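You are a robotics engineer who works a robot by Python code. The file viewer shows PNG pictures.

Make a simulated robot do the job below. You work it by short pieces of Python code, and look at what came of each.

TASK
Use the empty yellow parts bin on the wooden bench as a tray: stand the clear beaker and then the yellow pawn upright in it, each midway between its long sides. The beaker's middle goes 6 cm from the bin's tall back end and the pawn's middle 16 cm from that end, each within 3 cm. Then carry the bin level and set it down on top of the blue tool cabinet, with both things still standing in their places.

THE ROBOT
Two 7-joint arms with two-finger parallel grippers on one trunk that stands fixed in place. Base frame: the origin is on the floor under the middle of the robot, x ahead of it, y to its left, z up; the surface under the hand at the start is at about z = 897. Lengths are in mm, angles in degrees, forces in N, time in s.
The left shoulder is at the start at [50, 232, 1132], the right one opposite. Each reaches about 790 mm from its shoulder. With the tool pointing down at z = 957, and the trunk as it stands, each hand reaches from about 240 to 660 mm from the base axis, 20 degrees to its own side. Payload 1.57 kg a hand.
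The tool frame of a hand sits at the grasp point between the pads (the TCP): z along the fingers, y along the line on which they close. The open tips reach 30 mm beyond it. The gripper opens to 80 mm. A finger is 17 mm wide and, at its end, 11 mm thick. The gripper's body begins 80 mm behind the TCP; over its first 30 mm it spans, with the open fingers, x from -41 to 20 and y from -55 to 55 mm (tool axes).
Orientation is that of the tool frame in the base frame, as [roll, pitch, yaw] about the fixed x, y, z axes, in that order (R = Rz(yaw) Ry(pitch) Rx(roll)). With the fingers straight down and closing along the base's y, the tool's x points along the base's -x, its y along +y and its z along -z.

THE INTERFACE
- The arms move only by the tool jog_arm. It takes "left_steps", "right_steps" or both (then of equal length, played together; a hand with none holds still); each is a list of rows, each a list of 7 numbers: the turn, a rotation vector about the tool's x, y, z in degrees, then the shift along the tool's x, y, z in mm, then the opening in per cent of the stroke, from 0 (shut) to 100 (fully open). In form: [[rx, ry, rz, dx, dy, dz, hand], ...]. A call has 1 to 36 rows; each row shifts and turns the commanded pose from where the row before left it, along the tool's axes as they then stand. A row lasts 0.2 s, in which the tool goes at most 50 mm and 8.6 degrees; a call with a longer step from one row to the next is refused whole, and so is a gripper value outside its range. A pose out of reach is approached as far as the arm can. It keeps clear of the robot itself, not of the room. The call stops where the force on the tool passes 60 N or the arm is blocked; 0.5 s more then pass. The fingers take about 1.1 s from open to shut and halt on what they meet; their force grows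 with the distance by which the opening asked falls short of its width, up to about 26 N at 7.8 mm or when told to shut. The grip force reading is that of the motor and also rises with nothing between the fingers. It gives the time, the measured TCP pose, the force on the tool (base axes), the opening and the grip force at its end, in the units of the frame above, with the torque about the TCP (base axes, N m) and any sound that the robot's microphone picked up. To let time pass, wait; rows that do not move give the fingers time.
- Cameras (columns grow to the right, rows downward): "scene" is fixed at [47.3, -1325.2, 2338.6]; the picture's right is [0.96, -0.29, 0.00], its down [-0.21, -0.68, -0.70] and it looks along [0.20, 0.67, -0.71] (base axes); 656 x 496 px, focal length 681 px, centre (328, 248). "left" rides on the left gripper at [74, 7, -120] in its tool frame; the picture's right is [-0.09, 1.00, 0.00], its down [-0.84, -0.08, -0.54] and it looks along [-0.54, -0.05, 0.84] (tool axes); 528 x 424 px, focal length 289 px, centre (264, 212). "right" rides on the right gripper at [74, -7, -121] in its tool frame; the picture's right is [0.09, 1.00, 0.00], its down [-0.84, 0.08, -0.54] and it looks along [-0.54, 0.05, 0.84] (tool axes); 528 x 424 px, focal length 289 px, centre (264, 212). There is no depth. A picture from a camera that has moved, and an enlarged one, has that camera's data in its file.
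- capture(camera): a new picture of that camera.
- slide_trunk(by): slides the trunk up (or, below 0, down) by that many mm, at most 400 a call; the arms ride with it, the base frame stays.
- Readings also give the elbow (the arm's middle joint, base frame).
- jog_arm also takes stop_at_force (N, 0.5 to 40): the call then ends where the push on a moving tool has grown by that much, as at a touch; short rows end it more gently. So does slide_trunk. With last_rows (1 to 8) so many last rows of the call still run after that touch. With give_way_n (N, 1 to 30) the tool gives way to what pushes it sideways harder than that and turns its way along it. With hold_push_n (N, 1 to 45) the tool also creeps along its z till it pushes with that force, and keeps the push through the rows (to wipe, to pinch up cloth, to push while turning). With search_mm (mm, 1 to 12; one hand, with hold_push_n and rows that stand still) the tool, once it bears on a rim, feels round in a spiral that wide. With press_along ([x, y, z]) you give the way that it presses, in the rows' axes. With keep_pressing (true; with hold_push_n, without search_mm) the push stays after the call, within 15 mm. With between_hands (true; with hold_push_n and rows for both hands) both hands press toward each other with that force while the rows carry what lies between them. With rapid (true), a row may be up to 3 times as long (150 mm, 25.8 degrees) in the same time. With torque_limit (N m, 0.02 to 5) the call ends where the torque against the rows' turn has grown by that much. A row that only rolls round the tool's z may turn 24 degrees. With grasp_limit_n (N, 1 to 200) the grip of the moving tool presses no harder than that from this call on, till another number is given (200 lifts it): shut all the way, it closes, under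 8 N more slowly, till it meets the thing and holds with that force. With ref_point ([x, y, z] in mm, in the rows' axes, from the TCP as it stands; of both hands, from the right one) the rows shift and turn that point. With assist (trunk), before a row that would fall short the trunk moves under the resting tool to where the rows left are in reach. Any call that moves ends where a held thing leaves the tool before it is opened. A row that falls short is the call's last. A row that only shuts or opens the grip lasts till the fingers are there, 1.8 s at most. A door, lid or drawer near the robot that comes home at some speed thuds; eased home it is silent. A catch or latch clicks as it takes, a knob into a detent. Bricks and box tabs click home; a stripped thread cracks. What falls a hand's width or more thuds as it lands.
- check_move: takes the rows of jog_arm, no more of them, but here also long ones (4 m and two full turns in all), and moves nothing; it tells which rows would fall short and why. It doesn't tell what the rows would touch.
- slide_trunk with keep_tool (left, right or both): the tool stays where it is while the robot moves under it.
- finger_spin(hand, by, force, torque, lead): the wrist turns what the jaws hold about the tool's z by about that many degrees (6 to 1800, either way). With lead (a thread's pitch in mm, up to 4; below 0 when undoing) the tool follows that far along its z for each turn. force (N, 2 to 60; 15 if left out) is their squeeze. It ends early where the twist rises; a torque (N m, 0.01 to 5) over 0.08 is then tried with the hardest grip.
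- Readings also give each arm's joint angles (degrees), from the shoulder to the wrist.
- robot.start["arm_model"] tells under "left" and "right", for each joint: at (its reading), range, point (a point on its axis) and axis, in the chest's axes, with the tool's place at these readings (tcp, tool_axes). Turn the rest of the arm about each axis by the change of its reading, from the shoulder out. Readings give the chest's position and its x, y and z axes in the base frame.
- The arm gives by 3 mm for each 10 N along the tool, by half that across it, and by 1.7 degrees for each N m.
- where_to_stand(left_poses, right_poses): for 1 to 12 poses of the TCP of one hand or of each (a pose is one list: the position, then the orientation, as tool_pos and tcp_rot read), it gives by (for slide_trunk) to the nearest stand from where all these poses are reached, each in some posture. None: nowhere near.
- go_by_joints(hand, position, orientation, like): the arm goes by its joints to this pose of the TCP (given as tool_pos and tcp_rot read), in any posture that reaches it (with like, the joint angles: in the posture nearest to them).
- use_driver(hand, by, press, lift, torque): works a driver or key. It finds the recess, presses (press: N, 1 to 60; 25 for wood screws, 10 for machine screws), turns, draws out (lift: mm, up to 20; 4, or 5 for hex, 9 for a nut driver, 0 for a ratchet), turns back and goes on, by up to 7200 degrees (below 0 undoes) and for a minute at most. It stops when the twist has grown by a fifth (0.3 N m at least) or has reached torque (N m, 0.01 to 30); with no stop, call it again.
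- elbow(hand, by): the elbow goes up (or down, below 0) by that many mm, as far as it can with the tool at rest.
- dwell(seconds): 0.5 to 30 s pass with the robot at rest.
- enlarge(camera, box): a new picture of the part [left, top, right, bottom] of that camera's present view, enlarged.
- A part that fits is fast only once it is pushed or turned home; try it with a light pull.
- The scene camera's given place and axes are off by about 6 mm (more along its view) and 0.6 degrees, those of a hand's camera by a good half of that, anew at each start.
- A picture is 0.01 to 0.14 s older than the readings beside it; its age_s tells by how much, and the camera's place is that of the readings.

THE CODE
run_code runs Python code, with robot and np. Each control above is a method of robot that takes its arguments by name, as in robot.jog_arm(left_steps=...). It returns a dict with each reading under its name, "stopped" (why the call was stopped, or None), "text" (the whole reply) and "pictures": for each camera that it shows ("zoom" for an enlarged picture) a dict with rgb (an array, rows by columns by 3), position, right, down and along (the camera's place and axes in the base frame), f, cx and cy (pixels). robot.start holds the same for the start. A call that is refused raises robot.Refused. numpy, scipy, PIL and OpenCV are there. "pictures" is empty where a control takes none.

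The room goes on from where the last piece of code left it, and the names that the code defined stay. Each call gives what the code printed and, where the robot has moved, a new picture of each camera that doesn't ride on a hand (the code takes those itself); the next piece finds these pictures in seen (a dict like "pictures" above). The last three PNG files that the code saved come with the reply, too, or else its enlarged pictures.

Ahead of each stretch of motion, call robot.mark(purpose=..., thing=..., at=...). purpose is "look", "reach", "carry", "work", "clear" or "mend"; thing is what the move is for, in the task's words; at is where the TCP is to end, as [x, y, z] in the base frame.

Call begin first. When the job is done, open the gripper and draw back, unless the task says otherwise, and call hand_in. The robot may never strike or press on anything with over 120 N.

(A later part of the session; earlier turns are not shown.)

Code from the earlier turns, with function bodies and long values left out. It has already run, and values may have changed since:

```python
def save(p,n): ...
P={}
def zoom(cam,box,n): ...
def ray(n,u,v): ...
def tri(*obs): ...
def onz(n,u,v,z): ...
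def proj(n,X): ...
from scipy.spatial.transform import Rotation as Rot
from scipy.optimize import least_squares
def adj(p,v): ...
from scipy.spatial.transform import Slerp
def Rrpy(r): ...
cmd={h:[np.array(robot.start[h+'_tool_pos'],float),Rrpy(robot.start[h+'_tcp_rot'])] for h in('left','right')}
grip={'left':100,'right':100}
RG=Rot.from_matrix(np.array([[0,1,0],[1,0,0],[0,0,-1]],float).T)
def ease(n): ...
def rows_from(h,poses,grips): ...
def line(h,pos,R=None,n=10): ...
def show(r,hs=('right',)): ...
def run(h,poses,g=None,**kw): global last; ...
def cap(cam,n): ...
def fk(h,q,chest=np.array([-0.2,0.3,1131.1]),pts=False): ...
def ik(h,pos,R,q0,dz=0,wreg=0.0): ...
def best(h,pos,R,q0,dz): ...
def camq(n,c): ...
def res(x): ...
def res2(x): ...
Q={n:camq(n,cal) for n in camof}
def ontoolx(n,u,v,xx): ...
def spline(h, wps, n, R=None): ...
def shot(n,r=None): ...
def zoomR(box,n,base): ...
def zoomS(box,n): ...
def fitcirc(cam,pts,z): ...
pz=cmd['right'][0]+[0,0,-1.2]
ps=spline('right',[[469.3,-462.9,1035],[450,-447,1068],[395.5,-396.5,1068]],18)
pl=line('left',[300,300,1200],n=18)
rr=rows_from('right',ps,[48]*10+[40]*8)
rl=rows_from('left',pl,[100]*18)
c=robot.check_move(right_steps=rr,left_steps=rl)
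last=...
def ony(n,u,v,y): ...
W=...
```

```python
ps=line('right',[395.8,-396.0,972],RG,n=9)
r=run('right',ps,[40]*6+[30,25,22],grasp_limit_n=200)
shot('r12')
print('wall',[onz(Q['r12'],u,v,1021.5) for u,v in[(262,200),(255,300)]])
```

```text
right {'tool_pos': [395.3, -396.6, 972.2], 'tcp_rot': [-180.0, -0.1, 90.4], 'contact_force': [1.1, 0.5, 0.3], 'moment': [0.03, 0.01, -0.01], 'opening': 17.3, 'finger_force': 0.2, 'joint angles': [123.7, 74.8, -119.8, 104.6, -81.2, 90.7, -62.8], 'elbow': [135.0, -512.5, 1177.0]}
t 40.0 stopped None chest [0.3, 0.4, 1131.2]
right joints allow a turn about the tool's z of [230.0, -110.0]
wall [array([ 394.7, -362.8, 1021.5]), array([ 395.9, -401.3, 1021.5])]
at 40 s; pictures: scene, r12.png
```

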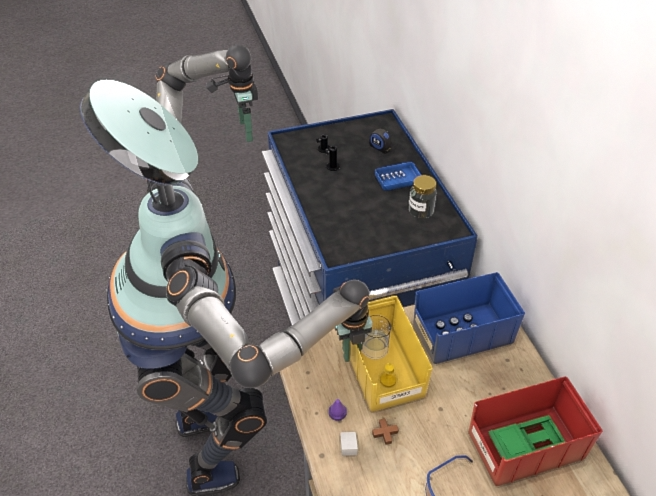

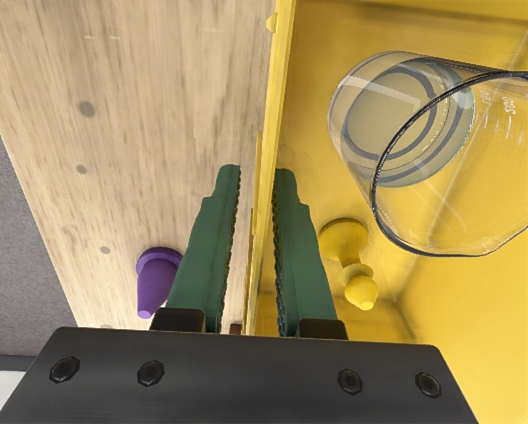

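```python
r=run('right',[tuple(cmd['right'])],0)
shot('r13')
if r['right_opening']<7:
    robot.mark(purpose='carry',thing='yellow parts bin',at=[465,60,1037])
    r=run('right',line('right',[395.8,-396.0,997],RG,n=8),0)
    shot('r14'); zoomS([325,275,455,420],'z14')
```

```text
right {'tool_pos': [395.7, -396.6, 972.7], 'tcp_rot': [179.0, 0.0, 90.4], 'contact_force': [0.5, -1.7, -0.1], 'mean force': [0.62, -0.34, 1.25], 'moment': [0.0, -0.52, -0.03], 'opening': 3.0, 'finger_force': 26.0, 'joint angles': [123.9, 75.4, -119.7, 105.4, -81.8, 90.2, -62.5], 'elbow': [129.0, -512.8, 1174.4]}
t 40.7 stopped None chest [0.2, 0.3, 1131.2]
right joints allow a turn about the tool's z of [230.0, -110.0]
right {'tool_pos': [394.9, -397.7, 996.9], 'tcp_rot': [-179.9, 0.2, 90.3], 'contact_force': [0.4, 0.0, -5.6], 'moment': [0.01, 0.38, -0.01], 'opening': 3.0, 'finger_force': 25.5, 'joint angles': [125.7, 74.1, -117.5, 103.5, -79.5, 94.9, -62.9], 'elbow': [135.8, -510.3, 1177.6]}
t 42.5 stopped None chest [0.7, 0.1, 1131.1]
right joints allow a turn about the tool's z of [230.0, -110.0]
z14 (496, 656, 3) 2330.8 115.9 -92.4
at 43 s; pictures: scene, r13.png, r14.png, z14.png
```

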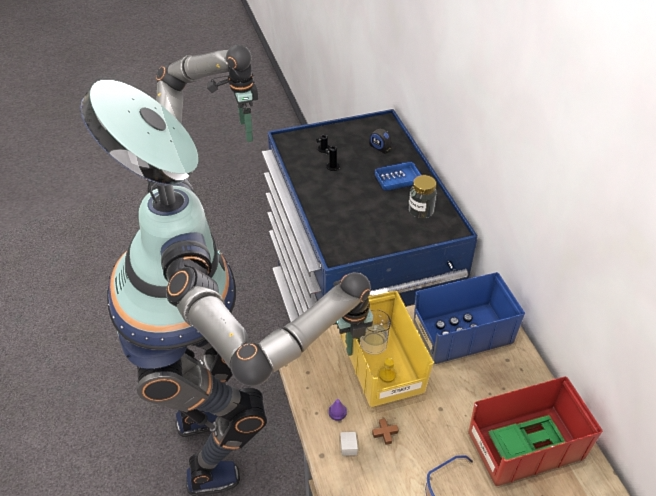

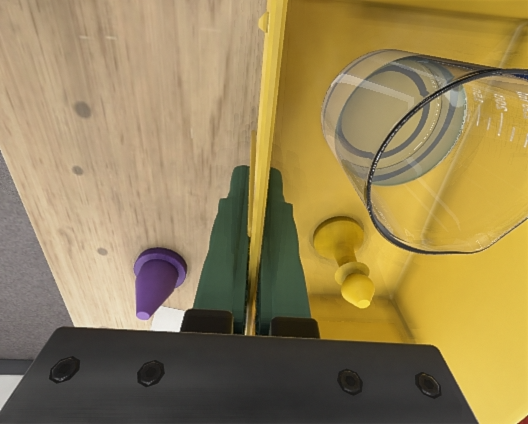

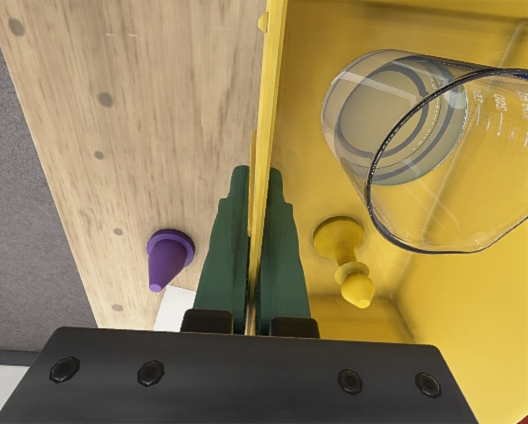

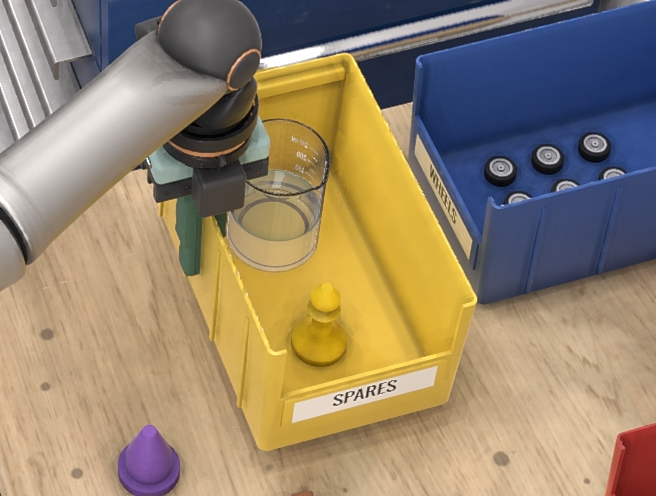

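```python
import cv2
def track(a,b,u,v,gu,gv,w=14,sr=12):
    A=cv2.cvtColor(np.asarray(P[a]['rgb']).astype('uint8'),cv2.COLOR_RGB2GRAY).astype('float32'); B=cv2.cvtColor(np.asarray(P[b]['rgb']).astype('uint8'),cv2.COLOR_RGB2GRAY).astype('float32')
    k=P[b]['f']/P[a]['f']
    M=np.array([[1/k,0,u-w/k],[0,1/k,v-w/k]],'float32'); t=cv2.warpAffine(A,M,(2*w+1,2*w+1),flags=cv2.INTER_LINEAR|cv2.WARP_INVERSE_MAP)
    sub=B[gv-w-sr:gv+w+sr+1,gu-w-sr:gu+w+sr+1]; m=cv2.matchTemplate(sub,t,cv2.TM_CCOEFF_NORMED)
    m2=cv2.resize(m,None,fx=8,fy=8,interpolation=cv2.INTER_CUBIC); j,i=np.unravel_index(m2.argmax(),m2.shape)
    return gu-sr+(i+.5)/8-.5,gv-sr+(j+.5)/8-.5,m.max()
obs=[]
for (u,v,zz,gu,gv) in[(262,364,1021.5,270,352),(478,308,1021.5,472,300),(350,46,1021.5,345,58),(295,425,935,298,410),(440,385,935,432,377),(326,297,965,324,294)]:
    X=onz(Q['z13'],u,v,zz); t=track('z13','z14',u,v,gu,gv); obs.append((X,t)); print(X,np.round(t,2))
c0=np.array([395.3,-396.6,972.2])
def rr_(a):
    return np.concatenate([proj(Q['z14'],c0+a[:3]+Rot.from_rotvec(a[3:],degrees=True).apply(X-c0))-t[:2] for X,t in obs]+[(a[:3]-[-0.4,-1.1,24.7])/1.0])
s_=least_squares(rr_,np.r_[0,0,25,0,0,0.]); print(s_.x.round(2),np.abs(s_.fun).max())
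```

```text
[ 395.1 -531.8 1021.5] [268.81 352.56   0.93]
[ 538.9 -532.9 1021.5] [470.81 302.81   0.69]
[ 539.7 -307.8 1021.5] [354.44  70.31   0.62]
[ 422.8 -529.5  935. ] [296.69 412.06   0.97]
[ 523.8 -529.2  935. ] [432.44 375.69   0.97]
[ 467.8 -461.6  965. ] [325.44 293.19   0.88]
[-0.73 -1.43 23.11 -1.91  2.24 -0.48] 5.604653583468576
at 43 s; pictures: none, as the robot has not moved
```

```python
obs2=[('z14',X,t) for i,(X,t) in enumerate(obs) if i in(0,3,4,5)]
obs2+=[('z14',onz(Q['z13'],354,42,1021.5),(349,54)),('z14',onz(Q['z13'],483,306,1021.5),(477,298))]
for (u,v,zz,gu,gv) in[(362,295,960,358,293),(343,232,905,338,230),(385,235,996,381,232),(400,135,996,394,133),(500,80,996,491,78),(460,250,996,454,248),(272,22,1011,264,22),(420,62,915,412,60)]:
    X=onz(Q['r12'],u,v,zz); t=track('r12','r14',u,v,gu,gv,w=10,sr=6); print(X,np.round(t,2))
    if t[2]>0.8: obs2.append(('r14',X,t))
def rr_(a):
    return np.concatenate([proj(Q[n],c0+a[:3]+Rot.from_rotvec(a[3:],degrees=True).apply(X-c0))-t[:2] for n,X,t in obs2]+[(a[:3]-[-0.4,-1.1,24.7])/1.5])
s_=least_squares(rr_,np.r_[0,0,25,0,0,0.],loss='soft_l1'); print(s_.x.round(2),np.abs(s_.fun).max())
print((Rrpy([179.0,0,90.4])*Rrpy([-179.9,0.2,90.3]).inv()).as_rotvec(degrees=True))
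```

```text
[ 468.1 -462.7  960. ] [358.56 293.06   0.96]
[ 466.6 -453.7  905. ] [340.44 229.94   0.95]
[ 445.6 -389.   996. ] [380.44 233.31   0.99]
[ 437.5 -349.8  996. ] [394.44 132.56   0.96]
[ 460.6 -331.4  996. ] [491.69  77.44   0.96]
[ 478.6 -393.6  996. ] [456.56 246.69   0.96]
[ 393.2 -324.1 1011. ] [263.81  21.44   0.9 ]
[ 475.8 -332.9  915. ] [412.44  59.81   0.93]
[-3.13 -1.45 26.01 -0.24  1.25  0.68] 2.057886675956979
[ 0.20670962 -1.09875682  0.10191669]
at 43 s; pictures: none, as the robot has not moved
```

```python
print('blue bin',onz(Q['z7'],493,288,897),onz(Q['z7'],502,180,1021),onz(Q['z7'],424,28,1021),'handle',tri((Q['z7'],178,55),(Q['z6'],309,203)))
RL=Rot.from_rotvec([0.15,-1.2,0],degrees=True)*RG
ps=spline('right',[[395.8,-394,1045],[396,-345,1086],[402,-200,1090],[435,-50,1090],[462,50,1084],[465,70,1056]],36)
sl=Slerp([0,1],Rot.concatenate([RG,RL]))
ps=[(p,sl(min(1,(i+1)/6))) for i,(p,_) in enumerate(ps)]
rows=rows_from('right',ps,[0]*36); print(np.array([p for p,_ in ps]).round(0)); print(np.abs(rows).max(0))
c=robot.check_move(right_steps=rows); print(c['text'])
if 'every row' in c['text']:
    robot.mark(purpose='carry',thing='yellow parts bin',at=[465,70,1036])
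    r=run('right',ps,0); shot('r15'); zoomS([270,120,450,290],'z15')
```

```text
blue bin [ 601.9 -446.   897. ] [ 593.8 -444.5 1021. ] [ 594.9 -307.3 1021. ] handle (array([ 462.8, -171.5,  883.4]), [0.5, 0.5])
[[ 396. -396.  999.]
 [ 396. -396. 1002.]
 [ 396. -396. 1006.]
 [ 396. -396. 1010.]
 [ 396. -396. 1017.]
 [ 396. -395. 1024.]
 [ 396. -395. 1034.]
 [ 396. -394. 1046.]
 [ 396. -388. 1059.]
 [ 396. -376. 1071.]
 [ 396. -361. 1081.]
 [ 396. -341. 1086.]
 [ 396. -318. 1088.]
 [ 397. -293. 1089.]
 [ 398. -267. 1089.]
 [ 400. -240. 1090.]
 [ 401. -212. 1090.]
 [ 404. -184. 1090.]
 [ 408. -156. 1090.]
 [ 414. -128. 1090.]
 [ 421. -102. 1090.]
 [ 428.  -77. 1090.]
 [ 434.  -53. 1090.]
 [ 440.  -31. 1090.]
 [ 446.  -11. 1089.]
 [ 451.    7. 1088.]
 [ 456.   23. 1087.]
 [ 459.   37. 1086.]
 [ 462.   48. 1084.]
 [ 463.   57. 1080.]
 [ 464.   61. 1073.]
 [ 464.   64. 1068.]
 [ 465.   66. 1064.]
 [ 465.   68. 1061.]
 [ 465.   69. 1058.]
 [ 465.   70. 1056.]]
[ 0.2         0.025       0.         28.28358975  6.86104966 12.7225918   0.        ]
every row is in reach
right {'tool_pos': [461.6, 68.1, 1056.3], 'tcp_rot': [178.7, -0.2, 90.5], 'contact_force': [-0.9, -0.2, -5.4], 'moment': [-0.01, 0.41, 0.04], 'opening': 3.0, 'finger_force': 25.7, 'joint angles': [117.3, -7.0, -105.1, 59.5, -58.6, 88.4, -27.9], 'elbow': [309.6, -177.9, 1259.3]}
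t 50.0 stopped None chest [0.7, 0.5, 1131.5]
right joints allow a turn about the tool's z of [210.0, -140.0]
z15 (496, 656, 3) 1988.0 234.6 373.5
at 50 s; pictures: scene, r15.png, z15.png
```

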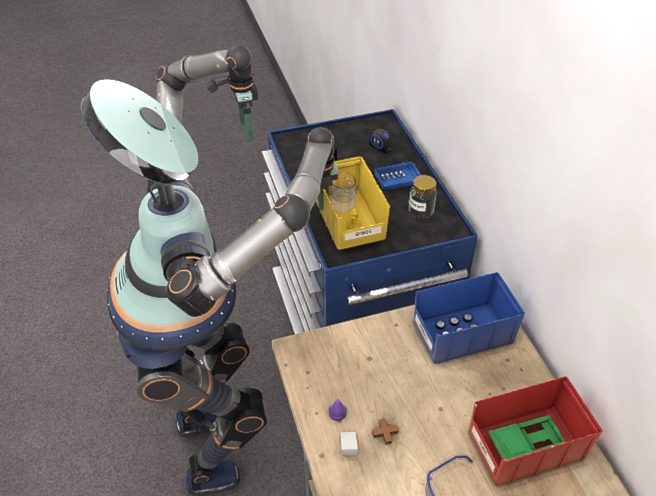

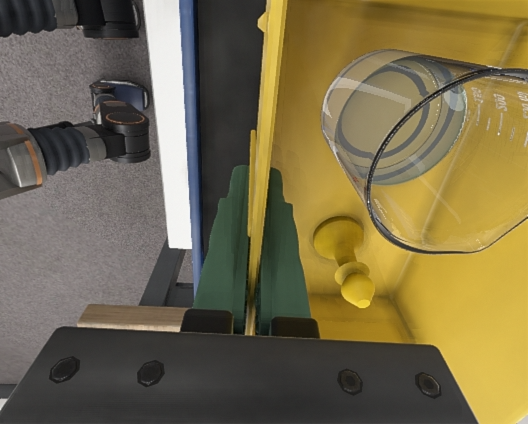

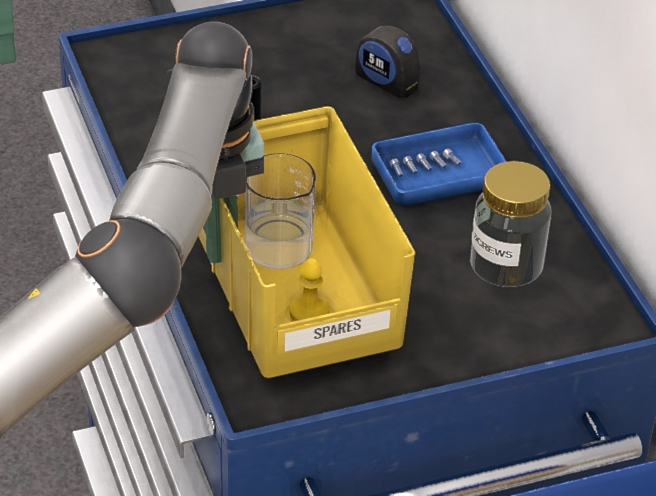

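```python
ps=[(np.array([465,70,zz]),RL) for zz in(1052,1048,1044,1041,1039,1037.5,1036,1034.5,1033,1031.5,1030,1028.5,1027,1025.5,1024)]
r=run('right',ps,0,stop_at_force=5.0)
shot('r16')
```

```text
right {'tool_pos': [461.9, 69.1, 1031.1], 'tcp_rot': [178.6, -0.1, 90.5], 'contact_force': [-0.6, -0.3, -4.8], 'moment': [-0.16, 0.31, -0.03], 'opening': 3.0, 'finger_force': 25.4, 'joint angles': [115.3, -6.6, -106.3, 62.0, -60.2, 85.6, -26.5], 'elbow': [315.3, -179.8, 1248.9]}
t 53.1 stopped stopped in row 13 (right hand): the force on the tool changed by as much as was asked; the commanded pose now lies on the row's line, as far along as the tool got chest [0.6, 0.5, 1131.4]
right joints allow a turn about the tool's z of [210.0, -150.0]
stopped in row 13 (right hand) the force on the tool changed by as much as was asked; the commanded pose now lies on the row's line, as far along as the tool got
at 53 s; pictures: scene, r16.png
```

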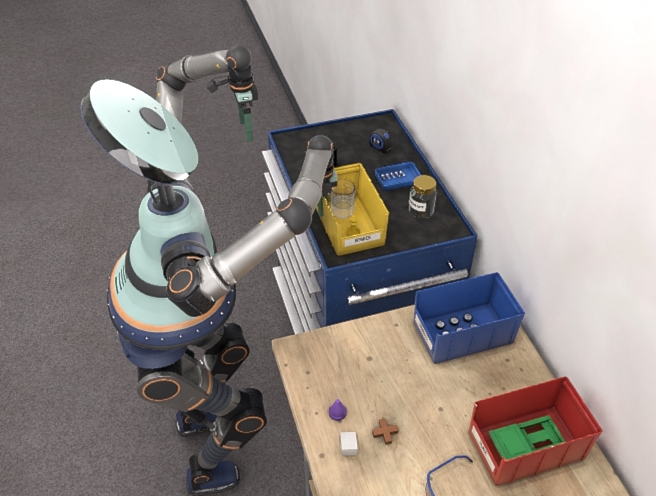

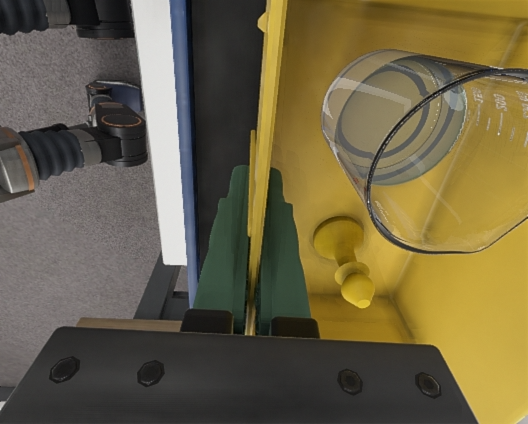

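```python
p0=cmd['right'][0].copy(); Rc=cmd['right'][1]
r=run('right',[(p0+[0,0,-d],Rc) for d in(0.8,1.5,2.1,2.1,2.1)],0)
```

```text
right {'tool_pos': [461.8, 68.8, 1031.1], 'tcp_rot': [178.6, -0.1, 90.5], 'contact_force': [-0.3, 1.2, -0.9], 'mean force': [-0.61, 1.08, 0.32], 'moment': [-0.12, 0.39, -0.01], 'opening': 3.0, 'finger_force': 26.8, 'joint angles': [115.2, -6.5, -106.3, 62.0, -60.2, 85.5, -26.5], 'elbow': [315.3, -179.8, 1248.9]}
t 54.2 stopped None chest [0.3, 0.5, 1131.5]
right joints allow a turn about the tool's z of [210.0, -150.0]
at 54 s; pictures: scene
```

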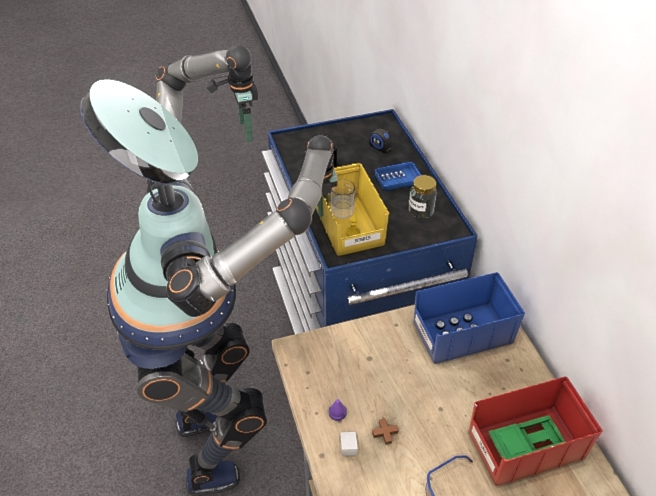

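```python
p0=cmd['right'][0].copy(); Rc=cmd['right'][1]
R1=Rot.from_rotvec([0,0.4,0],degrees=True)*Rc; R2=Rot.from_rotvec([0,0.8,0],degrees=True)*Rc
robot.mark(purpose='clear',thing='yellow parts bin',at=[385,-20,1160])
r=run('right',[(p0,R1),(p0,R2),(p0,R2),(p0,R2)],[0,0,0,36])
shot('r17')
ps=spline('right',[[p0[0],p0[1],1115],[440,45,1152],[385,-20,1160]],16,RG)
gs=[36 if p[2]<1135 else 100 for p,_ in ps]
print(np.c_[np.array([p for p,_ in ps]).round(0),gs])
c=robot.check_move(right_steps=rows_from('right',ps,gs)); print(c['text'])
if 'every row' in c['text'] and r['right_opening']>20:
    r=run('right',ps,gs); shot('r18'); zoomS([305,140,415,265],'z16')
```

```text
right {'tool_pos': [462.4, 68.1, 1028.6], 'tcp_rot': [179.7, -0.3, 90.5], 'contact_force': [0.5, 0.1, -0.5], 'mean force': [-0.3, 0.37, 0.53], 'moment': [-0.04, 0.02, -0.03], 'opening': 29.0, 'finger_force': 0.1, 'joint angles': [114.5, -6.6, -106.2, 61.0, -59.8, 86.0, -27.3], 'elbow': [318.8, -179.0, 1245.2]}
t 55.5 stopped None chest [0.4, 0.4, 1131.5]
right joints allow a turn about the tool's z of [210.0, -150.0]
[[ 462.   69. 1031.   36.]
 [ 462.   69. 1036.   36.]
 [ 462.   69. 1043.   36.]
 [ 462.   69. 1055.   36.]
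 [ 462.   69. 1071.   36.]
 [ 462.   69. 1091.   36.]
 [ 462.   69. 1115.   36.]
 [ 454.   61. 1137.  100.]
 [ 440.   45. 1152.  100.]
 [ 425.   28. 1156.  100.]
 [ 412.   12. 1158.  100.]
 [ 401.   -0. 1159.  100.]
 [ 394.   -9. 1160.  100.]
 [ 389.  -15. 1160.  100.]
 [ 387.  -18. 1160.  100.]
 [ 385.  -20. 1160.  100.]]
every row is in reach
right {'tool_pos': [384.7, -20.0, 1159.1], 'tcp_rot': [180.0, -0.3, 90.0], 'contact_force': [0.0, 0.5, 0.6], 'moment': [0.01, 0.01, 0.01], 'opening': 80.0, 'finger_force': 0.1, 'joint angles': [131.2, 12.8, -97.6, 82.3, -50.6, 97.3, -20.6], 'elbow': [271.5, -277.4, 1320.6]}
t 59.0 stopped None chest [0.3, -0.4, 1130.2]
right joints allow a turn about the tool's z of [220.0, -160.0]
z16 (496, 656, 3) 2703.7 201.0 428.5
at 59 s; pictures: scene, r17.png, r18.png, z16.png
```

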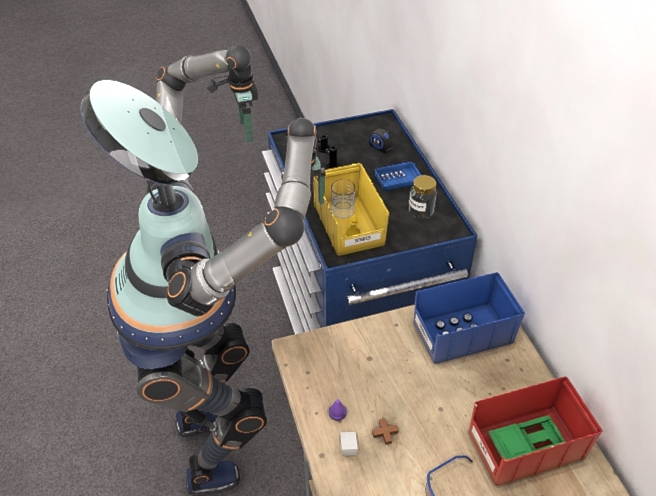

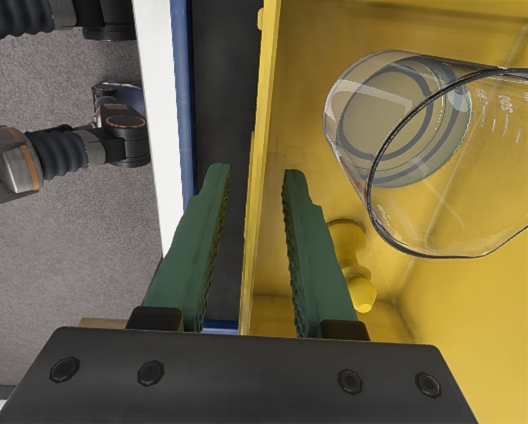

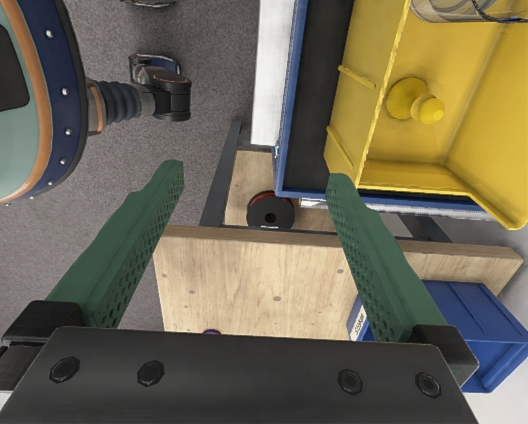

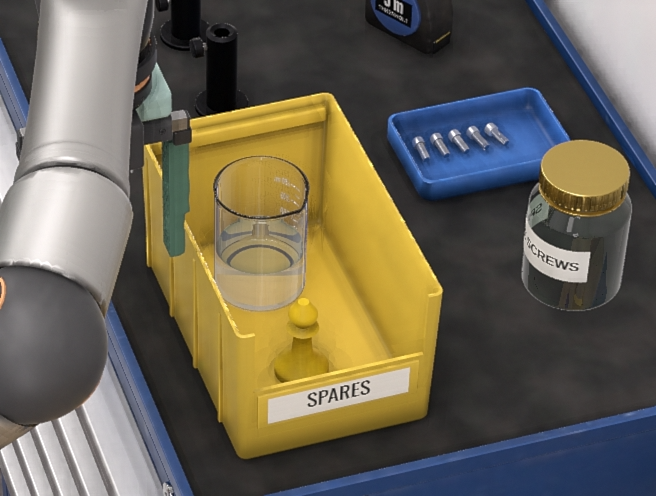

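```python
dz=1031.1-972.7; zt=1021.5+dz
BL=onz(Q['z16'],146,146,zt);BR=onz(Q['z16'],332,93,zt);FL=onz(Q['z16'],238,337,zt);FR=onz(Q['z16'],441,290,zt)
print(BL,BR,FL,FR)
b=(BL+BR)/2; f_=(FL+FR)/2; ax=(f_-b)/np.linalg.norm(f_-b); lat=np.cross([0,0,1],ax)
bk=onz(Q['z16'],262,188,996+dz); pw=onz(Q['z16'],303,301,969+dz)
for n,X in(('beaker',bk),('pawn',pw)): print(n,X,'from back %.0f'%((X-b)@ax),'off middle %.0f'%((X-b)@lat))
print('pawn tri',tri((Q['z16'],303,301),(Q['r18'],438,114)))
zoomS([300,380,420,470],'z17')
print('cone',proj(Q['z17'],[320.7,-507.7,952]))
```

```text
[ 456.3  142.8 1079.9] [ 605.8  161.1 1079.9] [ 459.3  -68.7 1079.9] [ 606.9  -65.2 1079.9]
beaker [ 532.1  101.7 1054.4] from back 50 off middle 1
pawn [ 532.1    5.4 1027.4] from back 147 off middle -0
pawn tri (array([ 531.8,    4.3, 1028.6]), [0.2, 0.2])
z17 (496, 656, 3) 3724.8 153.1 -719.6
cone [203.42033623 111.962058  ]
at 59 s; pictures: z17.png
```

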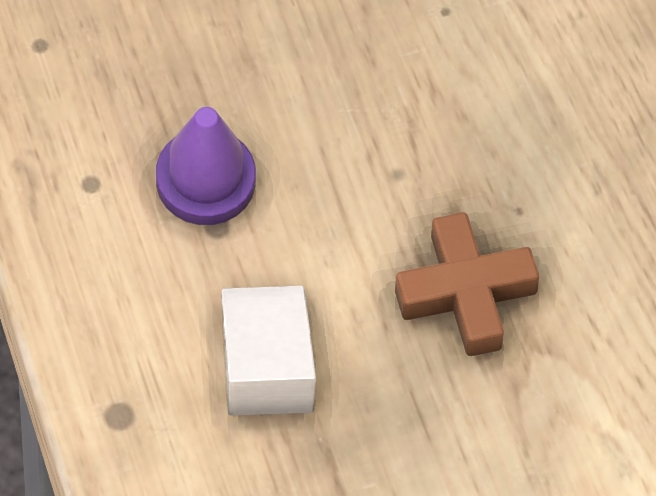

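Request:
hand_in()

```text
Handed in.
```

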